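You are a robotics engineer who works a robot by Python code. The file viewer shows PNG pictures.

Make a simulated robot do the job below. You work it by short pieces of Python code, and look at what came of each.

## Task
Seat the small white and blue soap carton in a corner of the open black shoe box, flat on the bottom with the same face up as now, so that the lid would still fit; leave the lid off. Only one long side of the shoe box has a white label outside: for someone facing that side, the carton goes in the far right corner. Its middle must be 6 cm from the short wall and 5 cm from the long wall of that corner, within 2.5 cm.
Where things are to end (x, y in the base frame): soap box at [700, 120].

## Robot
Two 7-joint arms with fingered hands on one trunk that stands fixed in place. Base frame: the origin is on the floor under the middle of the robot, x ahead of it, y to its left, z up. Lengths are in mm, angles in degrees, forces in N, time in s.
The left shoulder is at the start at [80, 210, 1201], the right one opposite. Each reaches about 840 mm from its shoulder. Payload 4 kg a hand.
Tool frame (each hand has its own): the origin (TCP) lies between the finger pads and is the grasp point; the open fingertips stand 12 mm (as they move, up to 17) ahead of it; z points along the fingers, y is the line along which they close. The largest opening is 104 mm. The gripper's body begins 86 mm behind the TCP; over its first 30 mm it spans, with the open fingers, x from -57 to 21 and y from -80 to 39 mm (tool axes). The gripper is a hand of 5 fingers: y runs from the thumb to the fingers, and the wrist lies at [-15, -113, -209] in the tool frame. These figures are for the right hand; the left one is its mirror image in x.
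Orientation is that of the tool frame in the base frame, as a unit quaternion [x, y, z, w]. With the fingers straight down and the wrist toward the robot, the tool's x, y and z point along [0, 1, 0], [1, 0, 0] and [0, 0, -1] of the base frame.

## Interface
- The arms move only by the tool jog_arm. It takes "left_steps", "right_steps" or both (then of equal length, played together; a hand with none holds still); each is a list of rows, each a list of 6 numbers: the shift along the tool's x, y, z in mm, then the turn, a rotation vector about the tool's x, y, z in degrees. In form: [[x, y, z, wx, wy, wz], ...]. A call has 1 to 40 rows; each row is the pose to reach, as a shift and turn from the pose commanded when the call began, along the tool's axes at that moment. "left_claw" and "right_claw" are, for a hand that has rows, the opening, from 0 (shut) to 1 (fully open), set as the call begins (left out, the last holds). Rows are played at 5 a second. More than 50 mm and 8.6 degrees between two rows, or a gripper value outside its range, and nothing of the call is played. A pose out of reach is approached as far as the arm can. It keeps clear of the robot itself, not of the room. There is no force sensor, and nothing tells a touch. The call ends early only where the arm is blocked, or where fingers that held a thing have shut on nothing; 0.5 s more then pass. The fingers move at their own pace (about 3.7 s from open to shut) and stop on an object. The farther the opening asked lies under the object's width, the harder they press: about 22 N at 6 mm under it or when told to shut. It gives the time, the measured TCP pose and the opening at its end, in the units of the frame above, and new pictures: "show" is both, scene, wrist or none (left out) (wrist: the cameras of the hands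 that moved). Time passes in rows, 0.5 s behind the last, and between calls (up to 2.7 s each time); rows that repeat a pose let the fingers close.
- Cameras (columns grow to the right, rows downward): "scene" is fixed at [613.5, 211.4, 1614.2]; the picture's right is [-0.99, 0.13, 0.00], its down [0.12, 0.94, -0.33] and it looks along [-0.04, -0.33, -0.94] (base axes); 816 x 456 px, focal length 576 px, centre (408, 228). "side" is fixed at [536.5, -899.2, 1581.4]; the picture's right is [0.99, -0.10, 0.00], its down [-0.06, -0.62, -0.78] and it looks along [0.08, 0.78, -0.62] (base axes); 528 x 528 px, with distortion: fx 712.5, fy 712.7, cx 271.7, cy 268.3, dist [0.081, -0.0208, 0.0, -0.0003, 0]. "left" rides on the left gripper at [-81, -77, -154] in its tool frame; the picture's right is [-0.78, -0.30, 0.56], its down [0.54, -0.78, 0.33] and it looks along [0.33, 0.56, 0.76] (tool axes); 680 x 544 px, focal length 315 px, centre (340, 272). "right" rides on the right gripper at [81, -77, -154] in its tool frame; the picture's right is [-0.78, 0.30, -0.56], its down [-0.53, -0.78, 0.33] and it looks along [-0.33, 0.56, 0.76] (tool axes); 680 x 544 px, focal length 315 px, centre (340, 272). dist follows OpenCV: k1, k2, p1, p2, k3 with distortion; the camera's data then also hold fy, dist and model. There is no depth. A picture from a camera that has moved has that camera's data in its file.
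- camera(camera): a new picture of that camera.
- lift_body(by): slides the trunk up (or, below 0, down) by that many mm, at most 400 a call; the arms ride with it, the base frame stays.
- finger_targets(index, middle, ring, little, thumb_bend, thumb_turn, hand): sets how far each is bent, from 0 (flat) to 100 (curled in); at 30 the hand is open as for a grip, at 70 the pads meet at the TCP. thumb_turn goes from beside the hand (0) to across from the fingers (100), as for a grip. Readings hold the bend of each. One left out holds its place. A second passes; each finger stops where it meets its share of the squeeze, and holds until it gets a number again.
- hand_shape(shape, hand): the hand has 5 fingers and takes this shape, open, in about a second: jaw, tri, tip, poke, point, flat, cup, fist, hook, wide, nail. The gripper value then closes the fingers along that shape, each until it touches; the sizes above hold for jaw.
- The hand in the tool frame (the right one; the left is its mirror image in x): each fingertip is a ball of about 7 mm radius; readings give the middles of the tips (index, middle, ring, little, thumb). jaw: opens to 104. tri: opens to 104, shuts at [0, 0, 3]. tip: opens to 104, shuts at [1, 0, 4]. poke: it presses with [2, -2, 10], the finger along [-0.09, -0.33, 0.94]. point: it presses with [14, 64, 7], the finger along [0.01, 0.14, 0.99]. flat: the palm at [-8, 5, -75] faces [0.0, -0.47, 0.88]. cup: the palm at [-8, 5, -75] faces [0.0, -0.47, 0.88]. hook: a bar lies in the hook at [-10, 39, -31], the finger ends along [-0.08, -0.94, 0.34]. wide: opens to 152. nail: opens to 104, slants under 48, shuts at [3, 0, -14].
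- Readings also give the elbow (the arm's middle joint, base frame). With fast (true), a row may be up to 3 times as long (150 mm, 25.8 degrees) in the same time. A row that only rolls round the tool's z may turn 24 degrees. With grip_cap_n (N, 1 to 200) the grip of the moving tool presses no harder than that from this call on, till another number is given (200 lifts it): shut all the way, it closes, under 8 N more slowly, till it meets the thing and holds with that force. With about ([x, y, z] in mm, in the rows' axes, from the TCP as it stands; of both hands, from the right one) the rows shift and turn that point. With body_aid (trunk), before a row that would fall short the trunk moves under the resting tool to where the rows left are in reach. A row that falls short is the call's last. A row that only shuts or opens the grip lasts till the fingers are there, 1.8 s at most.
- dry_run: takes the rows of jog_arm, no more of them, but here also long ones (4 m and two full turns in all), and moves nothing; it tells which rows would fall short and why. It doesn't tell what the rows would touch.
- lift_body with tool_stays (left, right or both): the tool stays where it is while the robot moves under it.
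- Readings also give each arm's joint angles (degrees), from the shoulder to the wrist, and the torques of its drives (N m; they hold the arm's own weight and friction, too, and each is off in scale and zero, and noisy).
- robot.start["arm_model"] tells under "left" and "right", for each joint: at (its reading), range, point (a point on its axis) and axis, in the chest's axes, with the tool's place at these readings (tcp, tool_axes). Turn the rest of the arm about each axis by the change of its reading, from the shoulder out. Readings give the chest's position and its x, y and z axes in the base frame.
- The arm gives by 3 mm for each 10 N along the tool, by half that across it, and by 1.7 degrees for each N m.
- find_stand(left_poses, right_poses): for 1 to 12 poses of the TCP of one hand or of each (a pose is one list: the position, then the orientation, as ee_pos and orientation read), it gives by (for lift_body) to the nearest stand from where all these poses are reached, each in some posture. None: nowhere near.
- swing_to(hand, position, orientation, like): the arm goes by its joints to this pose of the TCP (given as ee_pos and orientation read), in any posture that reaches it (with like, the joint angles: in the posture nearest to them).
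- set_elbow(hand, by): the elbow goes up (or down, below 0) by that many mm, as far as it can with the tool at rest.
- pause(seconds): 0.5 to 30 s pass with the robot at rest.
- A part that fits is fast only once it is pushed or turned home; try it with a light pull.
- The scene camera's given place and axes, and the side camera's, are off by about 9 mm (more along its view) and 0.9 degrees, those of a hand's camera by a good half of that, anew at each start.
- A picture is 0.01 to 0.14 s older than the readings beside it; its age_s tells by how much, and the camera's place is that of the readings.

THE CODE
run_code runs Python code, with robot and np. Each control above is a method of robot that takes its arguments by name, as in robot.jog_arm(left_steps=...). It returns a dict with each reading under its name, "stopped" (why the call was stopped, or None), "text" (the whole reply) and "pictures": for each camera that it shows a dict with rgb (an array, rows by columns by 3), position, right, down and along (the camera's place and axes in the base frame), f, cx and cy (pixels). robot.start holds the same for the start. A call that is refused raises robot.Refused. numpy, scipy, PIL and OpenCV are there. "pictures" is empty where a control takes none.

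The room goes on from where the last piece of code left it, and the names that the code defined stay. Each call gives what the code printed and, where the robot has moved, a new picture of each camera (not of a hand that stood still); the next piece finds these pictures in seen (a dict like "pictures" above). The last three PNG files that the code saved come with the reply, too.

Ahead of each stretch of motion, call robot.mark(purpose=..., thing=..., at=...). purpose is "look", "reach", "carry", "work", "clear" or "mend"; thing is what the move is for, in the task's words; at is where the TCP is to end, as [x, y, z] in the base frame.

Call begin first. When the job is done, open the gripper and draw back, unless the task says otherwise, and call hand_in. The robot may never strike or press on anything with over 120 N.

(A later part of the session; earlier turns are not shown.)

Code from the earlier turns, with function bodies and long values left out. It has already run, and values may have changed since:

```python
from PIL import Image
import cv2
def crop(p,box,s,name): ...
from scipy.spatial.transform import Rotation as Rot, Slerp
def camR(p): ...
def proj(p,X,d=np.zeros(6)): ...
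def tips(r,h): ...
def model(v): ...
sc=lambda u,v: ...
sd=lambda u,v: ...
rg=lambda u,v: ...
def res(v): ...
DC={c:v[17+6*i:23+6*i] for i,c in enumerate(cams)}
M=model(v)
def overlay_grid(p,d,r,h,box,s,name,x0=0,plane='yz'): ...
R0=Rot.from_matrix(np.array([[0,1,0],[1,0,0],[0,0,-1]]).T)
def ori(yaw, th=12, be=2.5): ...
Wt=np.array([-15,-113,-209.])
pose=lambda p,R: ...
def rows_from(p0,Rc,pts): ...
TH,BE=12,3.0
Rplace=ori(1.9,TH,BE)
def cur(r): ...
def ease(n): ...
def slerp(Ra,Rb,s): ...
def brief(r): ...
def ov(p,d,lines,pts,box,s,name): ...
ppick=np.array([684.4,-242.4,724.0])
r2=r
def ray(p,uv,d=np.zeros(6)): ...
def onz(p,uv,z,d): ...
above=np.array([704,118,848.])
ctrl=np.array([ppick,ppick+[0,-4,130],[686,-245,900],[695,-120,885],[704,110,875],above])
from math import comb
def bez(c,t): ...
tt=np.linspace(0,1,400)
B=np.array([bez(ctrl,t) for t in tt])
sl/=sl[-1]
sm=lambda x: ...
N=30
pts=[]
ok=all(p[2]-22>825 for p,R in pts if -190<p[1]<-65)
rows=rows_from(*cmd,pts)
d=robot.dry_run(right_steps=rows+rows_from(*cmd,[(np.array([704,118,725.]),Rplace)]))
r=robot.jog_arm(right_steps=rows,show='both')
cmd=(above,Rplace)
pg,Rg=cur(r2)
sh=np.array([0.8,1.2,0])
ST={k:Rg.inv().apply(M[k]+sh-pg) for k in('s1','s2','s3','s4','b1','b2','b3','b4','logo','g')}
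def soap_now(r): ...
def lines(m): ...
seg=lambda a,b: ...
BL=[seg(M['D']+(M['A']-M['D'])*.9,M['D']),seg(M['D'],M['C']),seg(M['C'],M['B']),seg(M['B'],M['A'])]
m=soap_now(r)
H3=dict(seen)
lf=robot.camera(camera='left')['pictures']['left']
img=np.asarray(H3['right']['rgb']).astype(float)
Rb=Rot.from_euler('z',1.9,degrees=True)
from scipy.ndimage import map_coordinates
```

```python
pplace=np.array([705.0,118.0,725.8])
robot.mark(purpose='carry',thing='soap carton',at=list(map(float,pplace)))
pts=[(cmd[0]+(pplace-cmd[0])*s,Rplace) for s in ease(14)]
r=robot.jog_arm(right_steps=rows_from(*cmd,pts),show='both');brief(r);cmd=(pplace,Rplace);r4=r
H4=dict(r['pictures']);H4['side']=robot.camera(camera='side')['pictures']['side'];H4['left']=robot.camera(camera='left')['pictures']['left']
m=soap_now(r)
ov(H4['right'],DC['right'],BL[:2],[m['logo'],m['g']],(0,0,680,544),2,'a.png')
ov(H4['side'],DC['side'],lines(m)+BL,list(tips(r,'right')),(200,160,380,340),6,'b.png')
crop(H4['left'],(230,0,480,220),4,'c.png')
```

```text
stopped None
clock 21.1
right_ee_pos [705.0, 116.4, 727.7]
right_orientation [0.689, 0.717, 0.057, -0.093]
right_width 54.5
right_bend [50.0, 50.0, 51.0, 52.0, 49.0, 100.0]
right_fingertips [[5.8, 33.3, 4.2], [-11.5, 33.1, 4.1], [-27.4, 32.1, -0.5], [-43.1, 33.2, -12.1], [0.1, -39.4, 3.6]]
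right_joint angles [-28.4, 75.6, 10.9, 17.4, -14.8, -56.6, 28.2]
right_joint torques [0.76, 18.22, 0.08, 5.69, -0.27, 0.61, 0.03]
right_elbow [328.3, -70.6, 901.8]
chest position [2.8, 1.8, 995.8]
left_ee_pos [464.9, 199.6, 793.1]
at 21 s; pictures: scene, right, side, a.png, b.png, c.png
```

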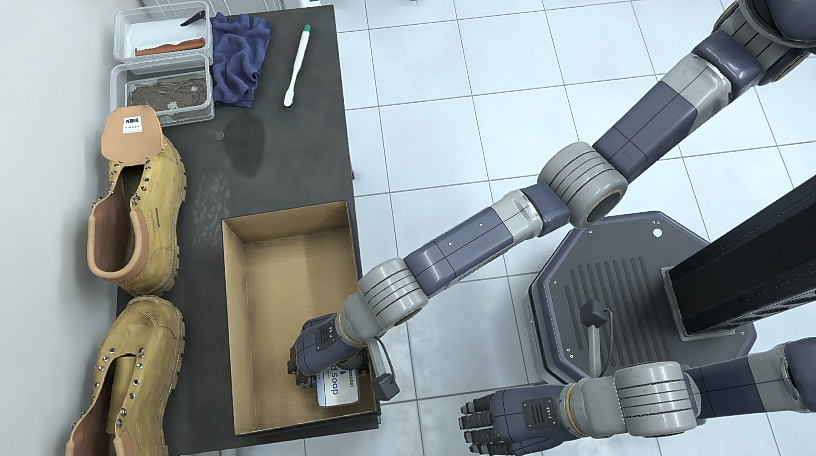

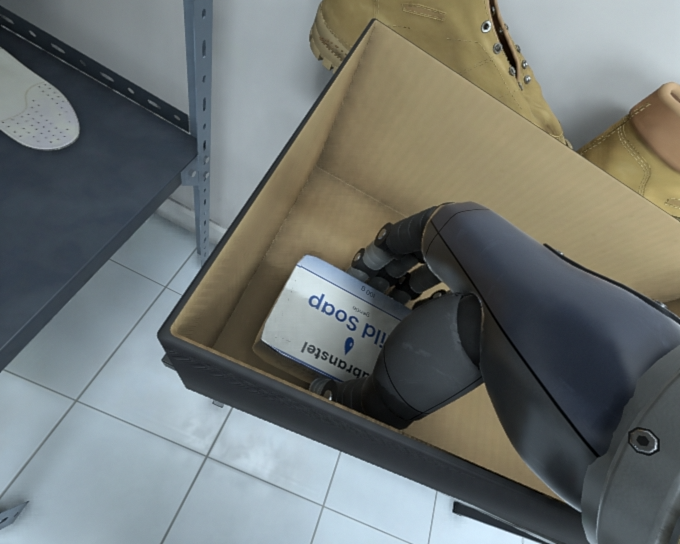

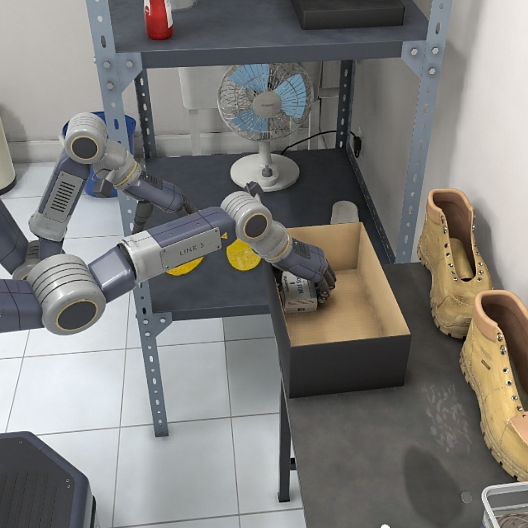

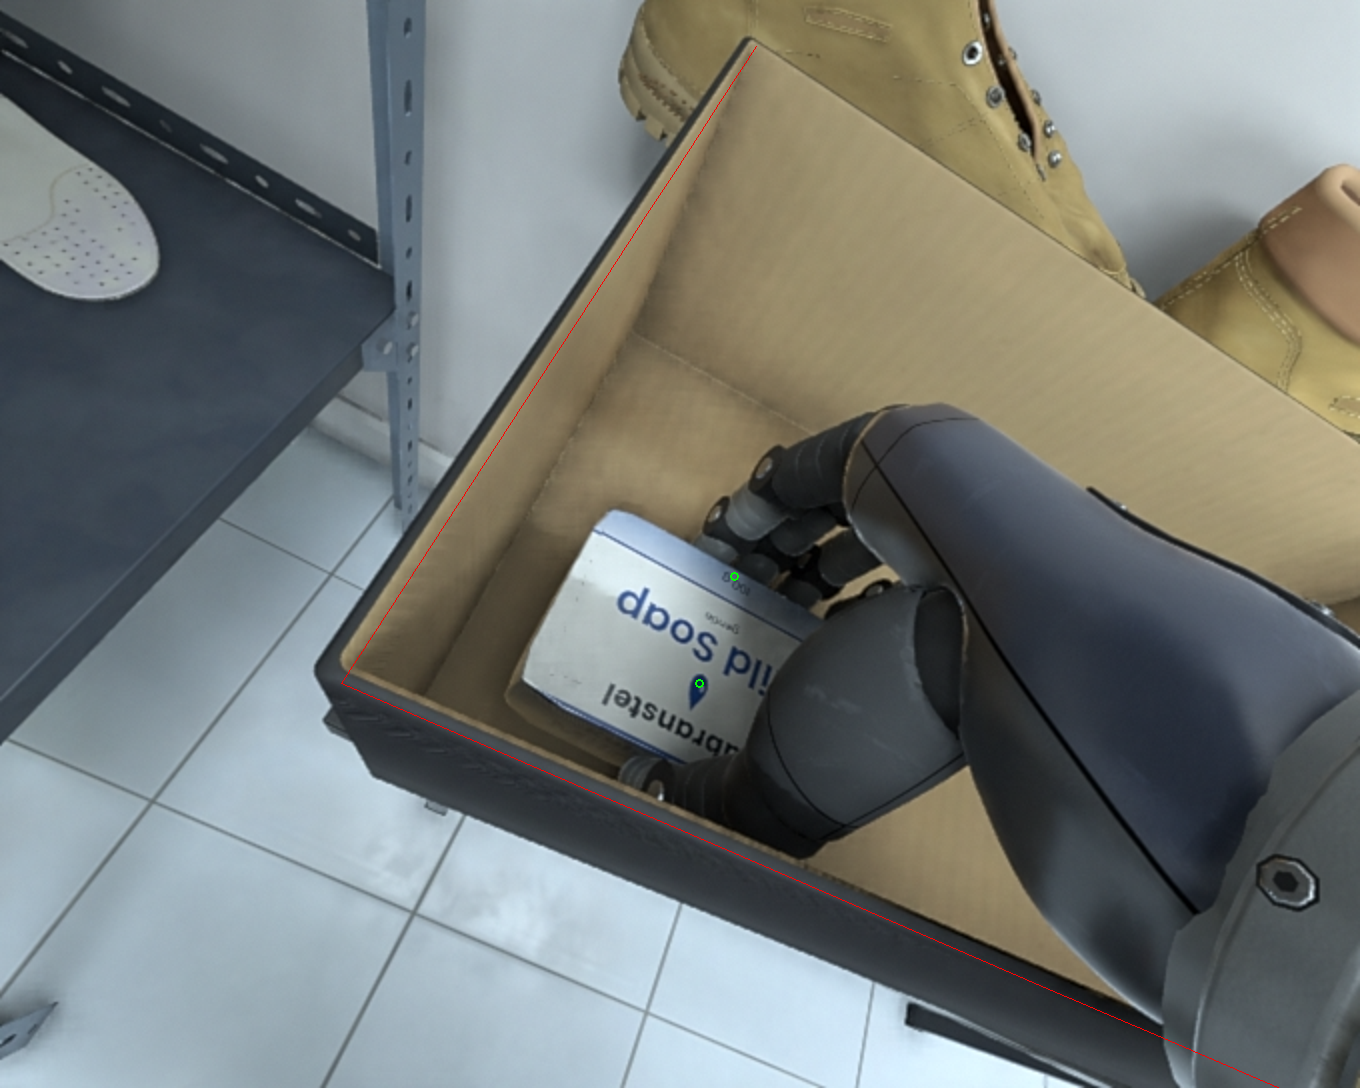

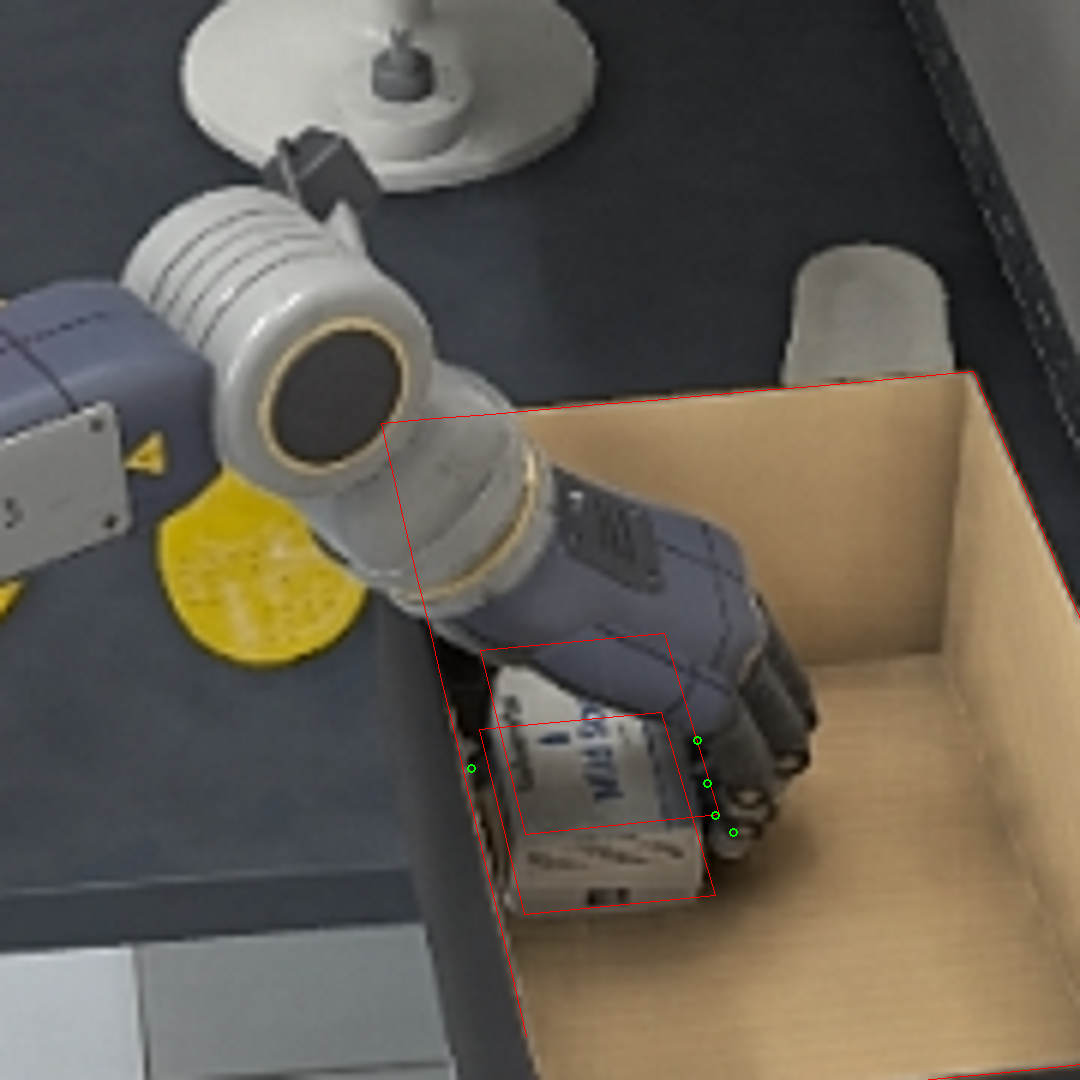

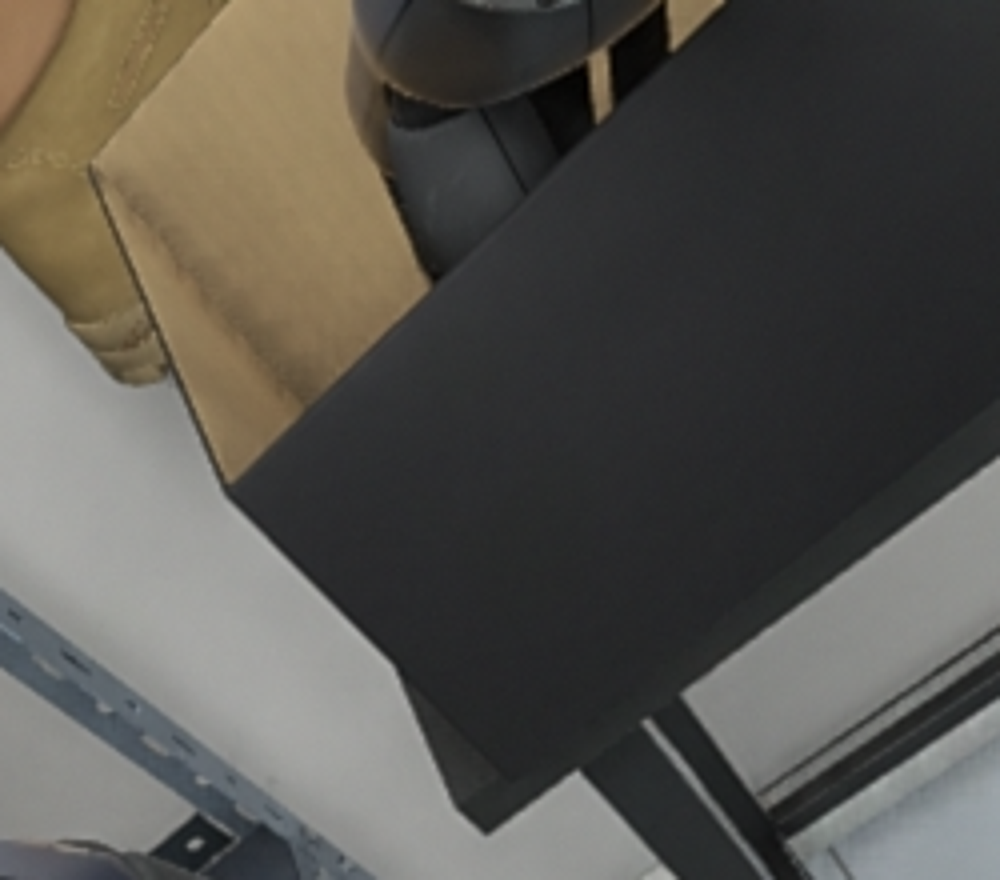

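```python
away=np.array([590,-60,890.])
robot.mark(purpose='clear',thing='soap carton',at=list(map(float,away)))
r=robot.jog_arm(right_steps=[[0]*6],right_claw=0.67,show='both');brief(r)
```

```text
stopped None
clock 22.2
right_ee_pos [705.0, 116.5, 724.1]
right_orientation [0.69, 0.716, 0.055, -0.094]
right_width 68.4
right_bend [44.0, 43.0, 43.0, 44.0, 44.0, 99.0]
right_fingertips [[6.6, 40.8, 3.9], [-11.7, 42.1, 4.3], [-26.7, 42.4, -0.2], [-42.6, 43.9, -12.7], [-0.2, -44.5, 3.4]]
right_joint angles [-28.4, 75.5, 10.9, 17.2, -14.7, -56.6, 28.2]
right_joint torques [0.5, 20.01, 0.19, 6.62, -0.18, 0.86, 0.08]
right_elbow [328.2, -72.0, 900.8]
chest position [3.3, 1.8, 995.7]
left_ee_pos [465.2, 199.5, 793.1]
at 22 s; pictures: scene, right, side
```

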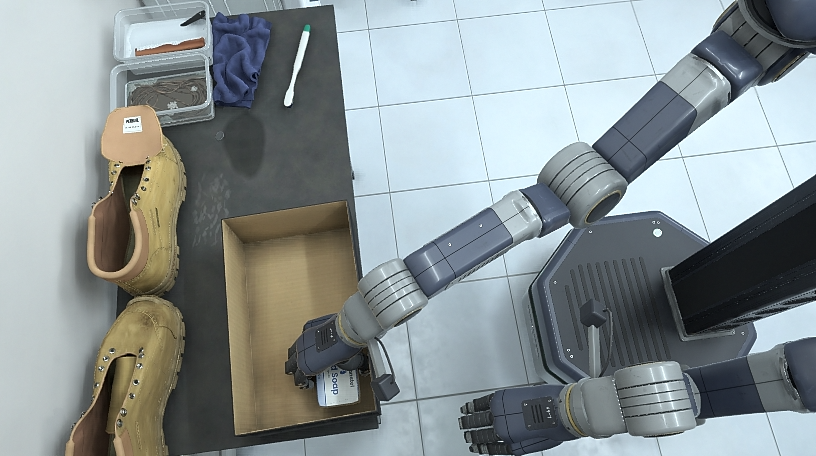

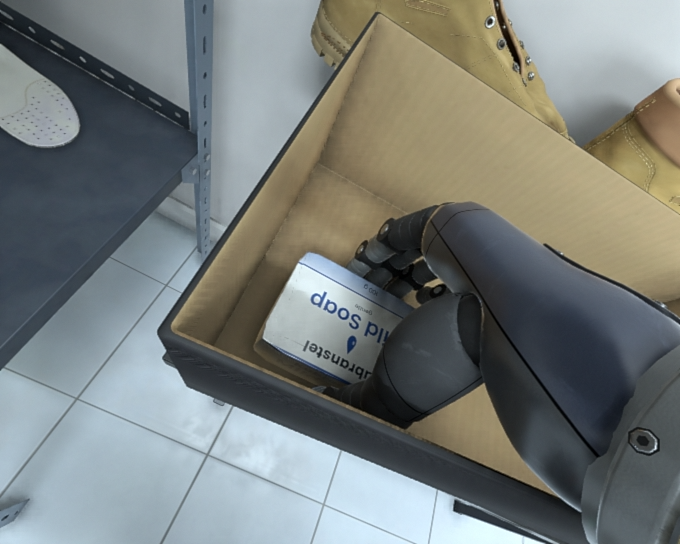

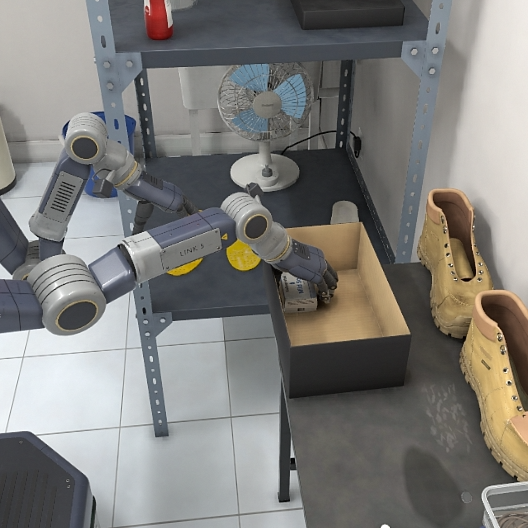

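```python
up=np.array([706,116,858.])
pts=[(cmd[0]+(up-cmd[0])*s,Rplace) for s in ease(11)]
r=robot.jog_arm(right_steps=rows_from(*cmd,pts),show='wrist');brief(r);cmd=(up,Rplace);H5=r['pictures']
if r['stopped'] is None and r['right_ee_pos'][2]>850:
    away=np.array([560,-110,900.])
    robot.mark(purpose='clear',thing='soap carton',at=list(map(float,away)))
    pts=[(bez(np.array([up,[690,70,895],away]),s),slerp(Rplace,R0,s)) for s in ease(14)]
    r=robot.jog_arm(right_steps=rows_from(*cmd,pts),right_claw=1.0,show='both');brief(r);cmd=(away,R0)
```

```text
stopped None
clock 24.9
right_ee_pos [705.5, 112.9, 858.0]
right_orientation [0.69, 0.715, 0.055, -0.095]
right_width 68.3
right_bend [44.0, 43.0, 43.0, 44.0, 44.0, 99.0]
right_fingertips [[6.6, 40.8, 3.9], [-11.7, 42.1, 4.3], [-26.7, 42.4, -0.2], [-42.6, 43.9, -12.7], [0.2, -42.2, 3.2]]
right_joint angles [-28.2, 88.2, 10.3, 17.8, -14.3, -69.7, 26.9]
right_joint torques [0.69, 19.95, 0.21, 6.14, -0.16, 0.9, 0.05]
right_elbow [343.5, -66.2, 968.6]
chest position [3.3, 1.9, 995.7]
left_ee_pos [465.3, 199.9, 792.9]
stopped None
clock 28.6
right_ee_pos [557.7, -110.0, 898.3]
right_orientation [0.706, 0.708, 0.0, -0.001]
right_width 102.8
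right_bend [31.0, 30.0, 30.0, 30.0, 30.0, 97.0]
right_fingertips [[6.1, 57.4, 2.7], [-10.6, 58.4, 4.5], [-26.8, 59.5, -0.5], [-43.0, 57.6, -19.2], [0.2, -59.0, 2.6]]
right_joint angles [-20.9, 61.5, 10.5, 92.1, -18.6, -114.7, -1.0]
right_joint torques [0.16, 14.72, -0.71, 3.41, -0.1, 0.89, 0.11]
right_elbow [316.3, -116.4, 837.2]
chest position [2.9, 1.4, 996.3]
left_ee_pos [465.2, 199.5, 793.0]
at 29 s; pictures: scene, right, side
```

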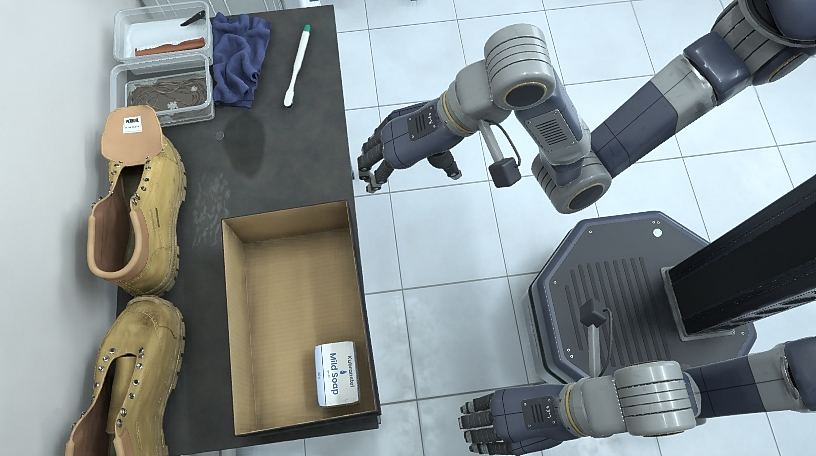

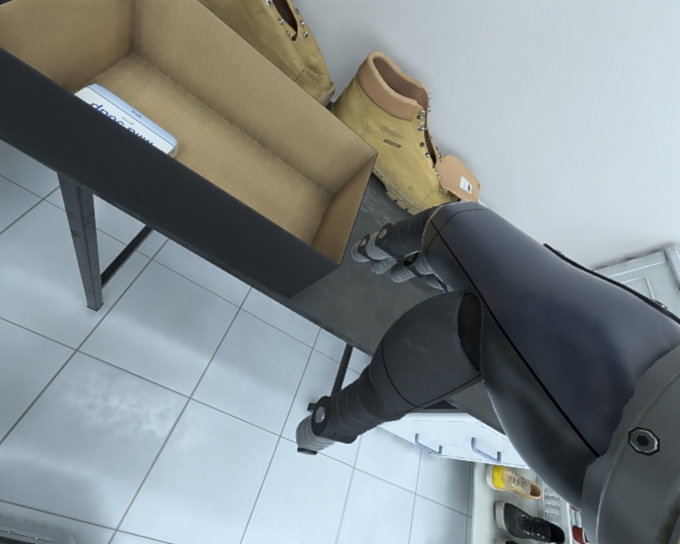

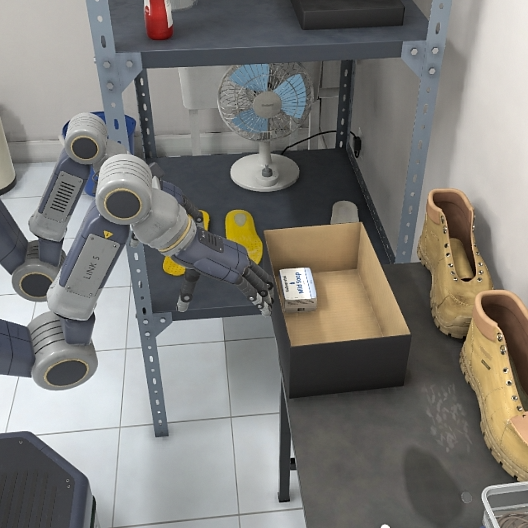

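```python
F=dict(seen)
g=np.asarray(F['scene']['rgb']).astype(np.uint8)
mask=np.zeros(g.shape[:2],np.uint8);mask[335:412,305:364]=(g[335:412,305:364,2]>140)
ys,xs=np.nonzero(mask)
W=np.array([onz(F['scene'],(x+.5,y+.5),735,DC['scene'])[:2] for x,y in zip(xs,ys)],np.float32)
rect=cv2.minAreaRect(W);print(rect)
c=np.r_[rect[0],0];print('from long wall, short wall:',np.abs(Rb.inv().apply(c-M['D'])[:2])-1,'off goal',np.linalg.norm(c[:2]-[700,120]))
m=soap_now(r4)
ov(F['scene'],DC['scene'],lines(m)[:1]+BL,[],(200,180,400,456),4,'a.png')
ov(F['side'],DC['side'],lines(m)[:1]+BL,[],(240,200,440,420),5,'b.png')
```

```text
((701.5028076171875, 112.10075378417969), (59.702476501464844, 90.37995147705078), 0.06099986284971237)
from long wall, short wall: [53.75 65.57] off goal 8.040927901208187
at 29 s; pictures: a.png, b.png
```

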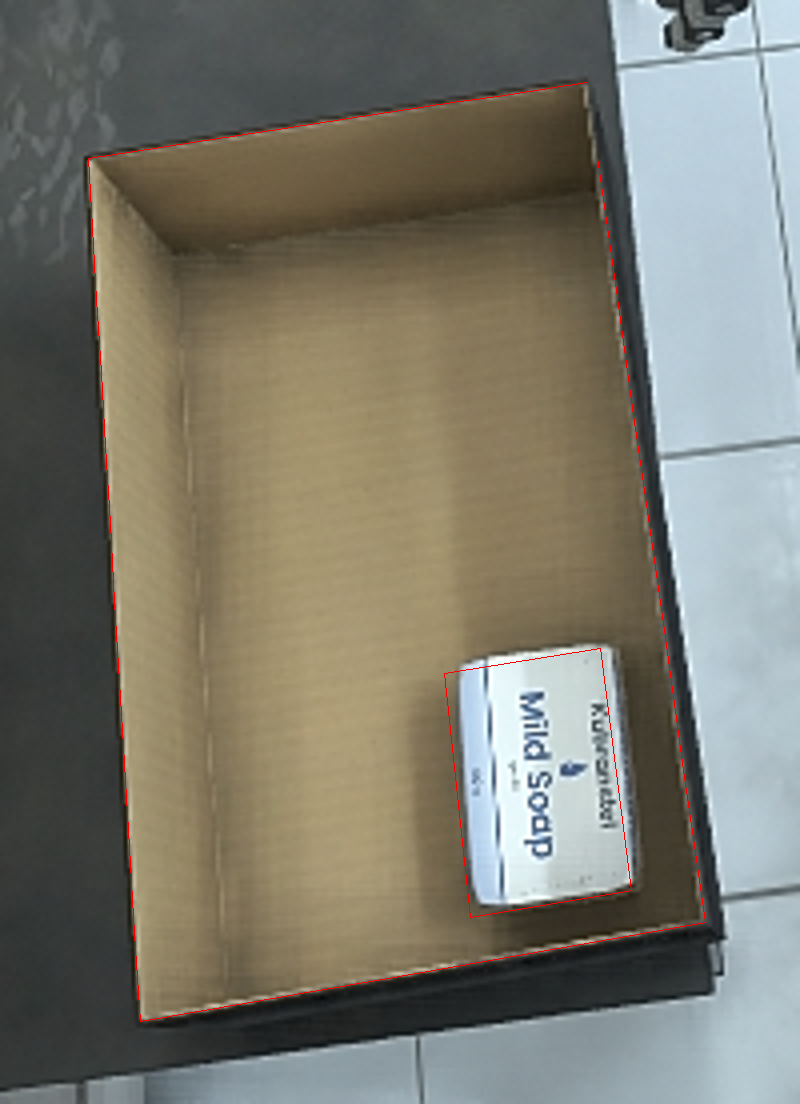

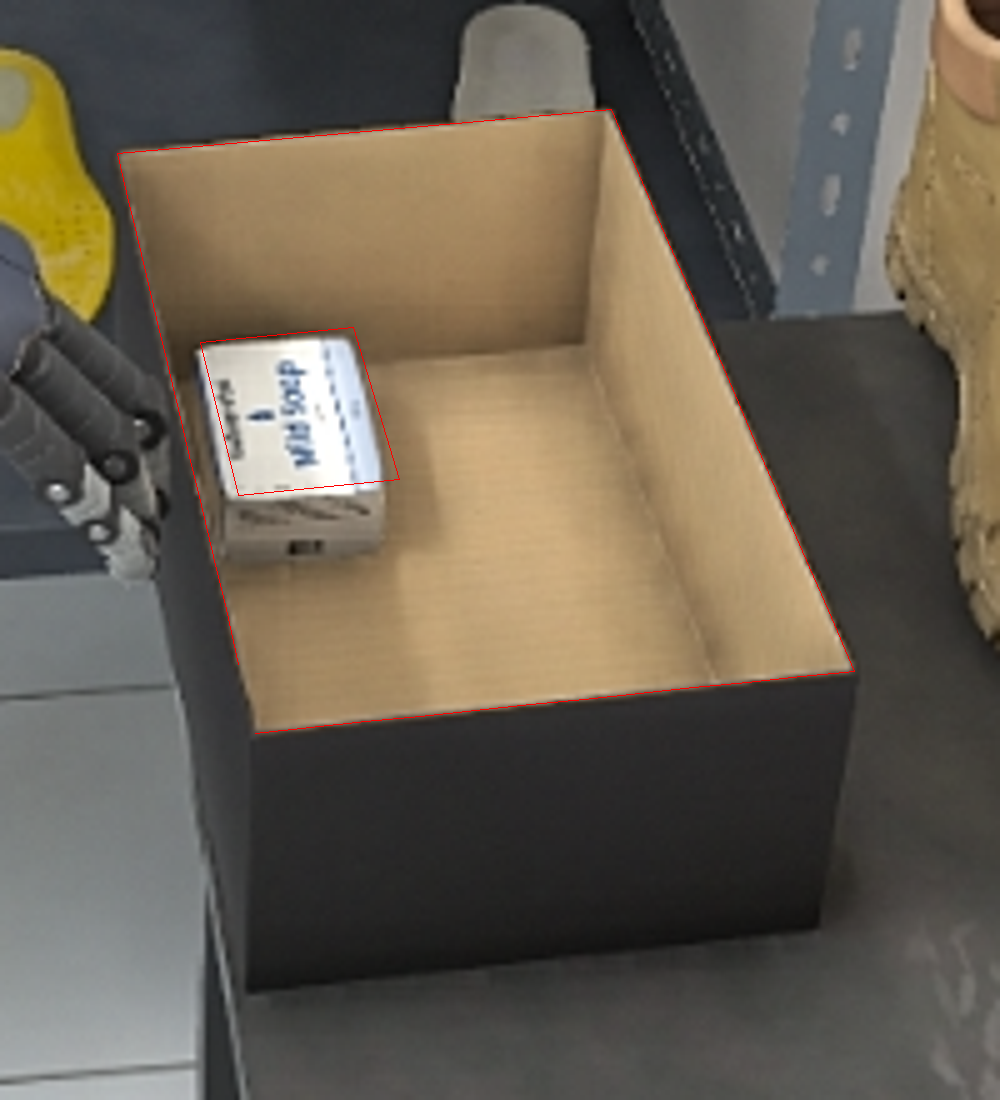

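Request:
hand_in()

```text
Handed in.
```

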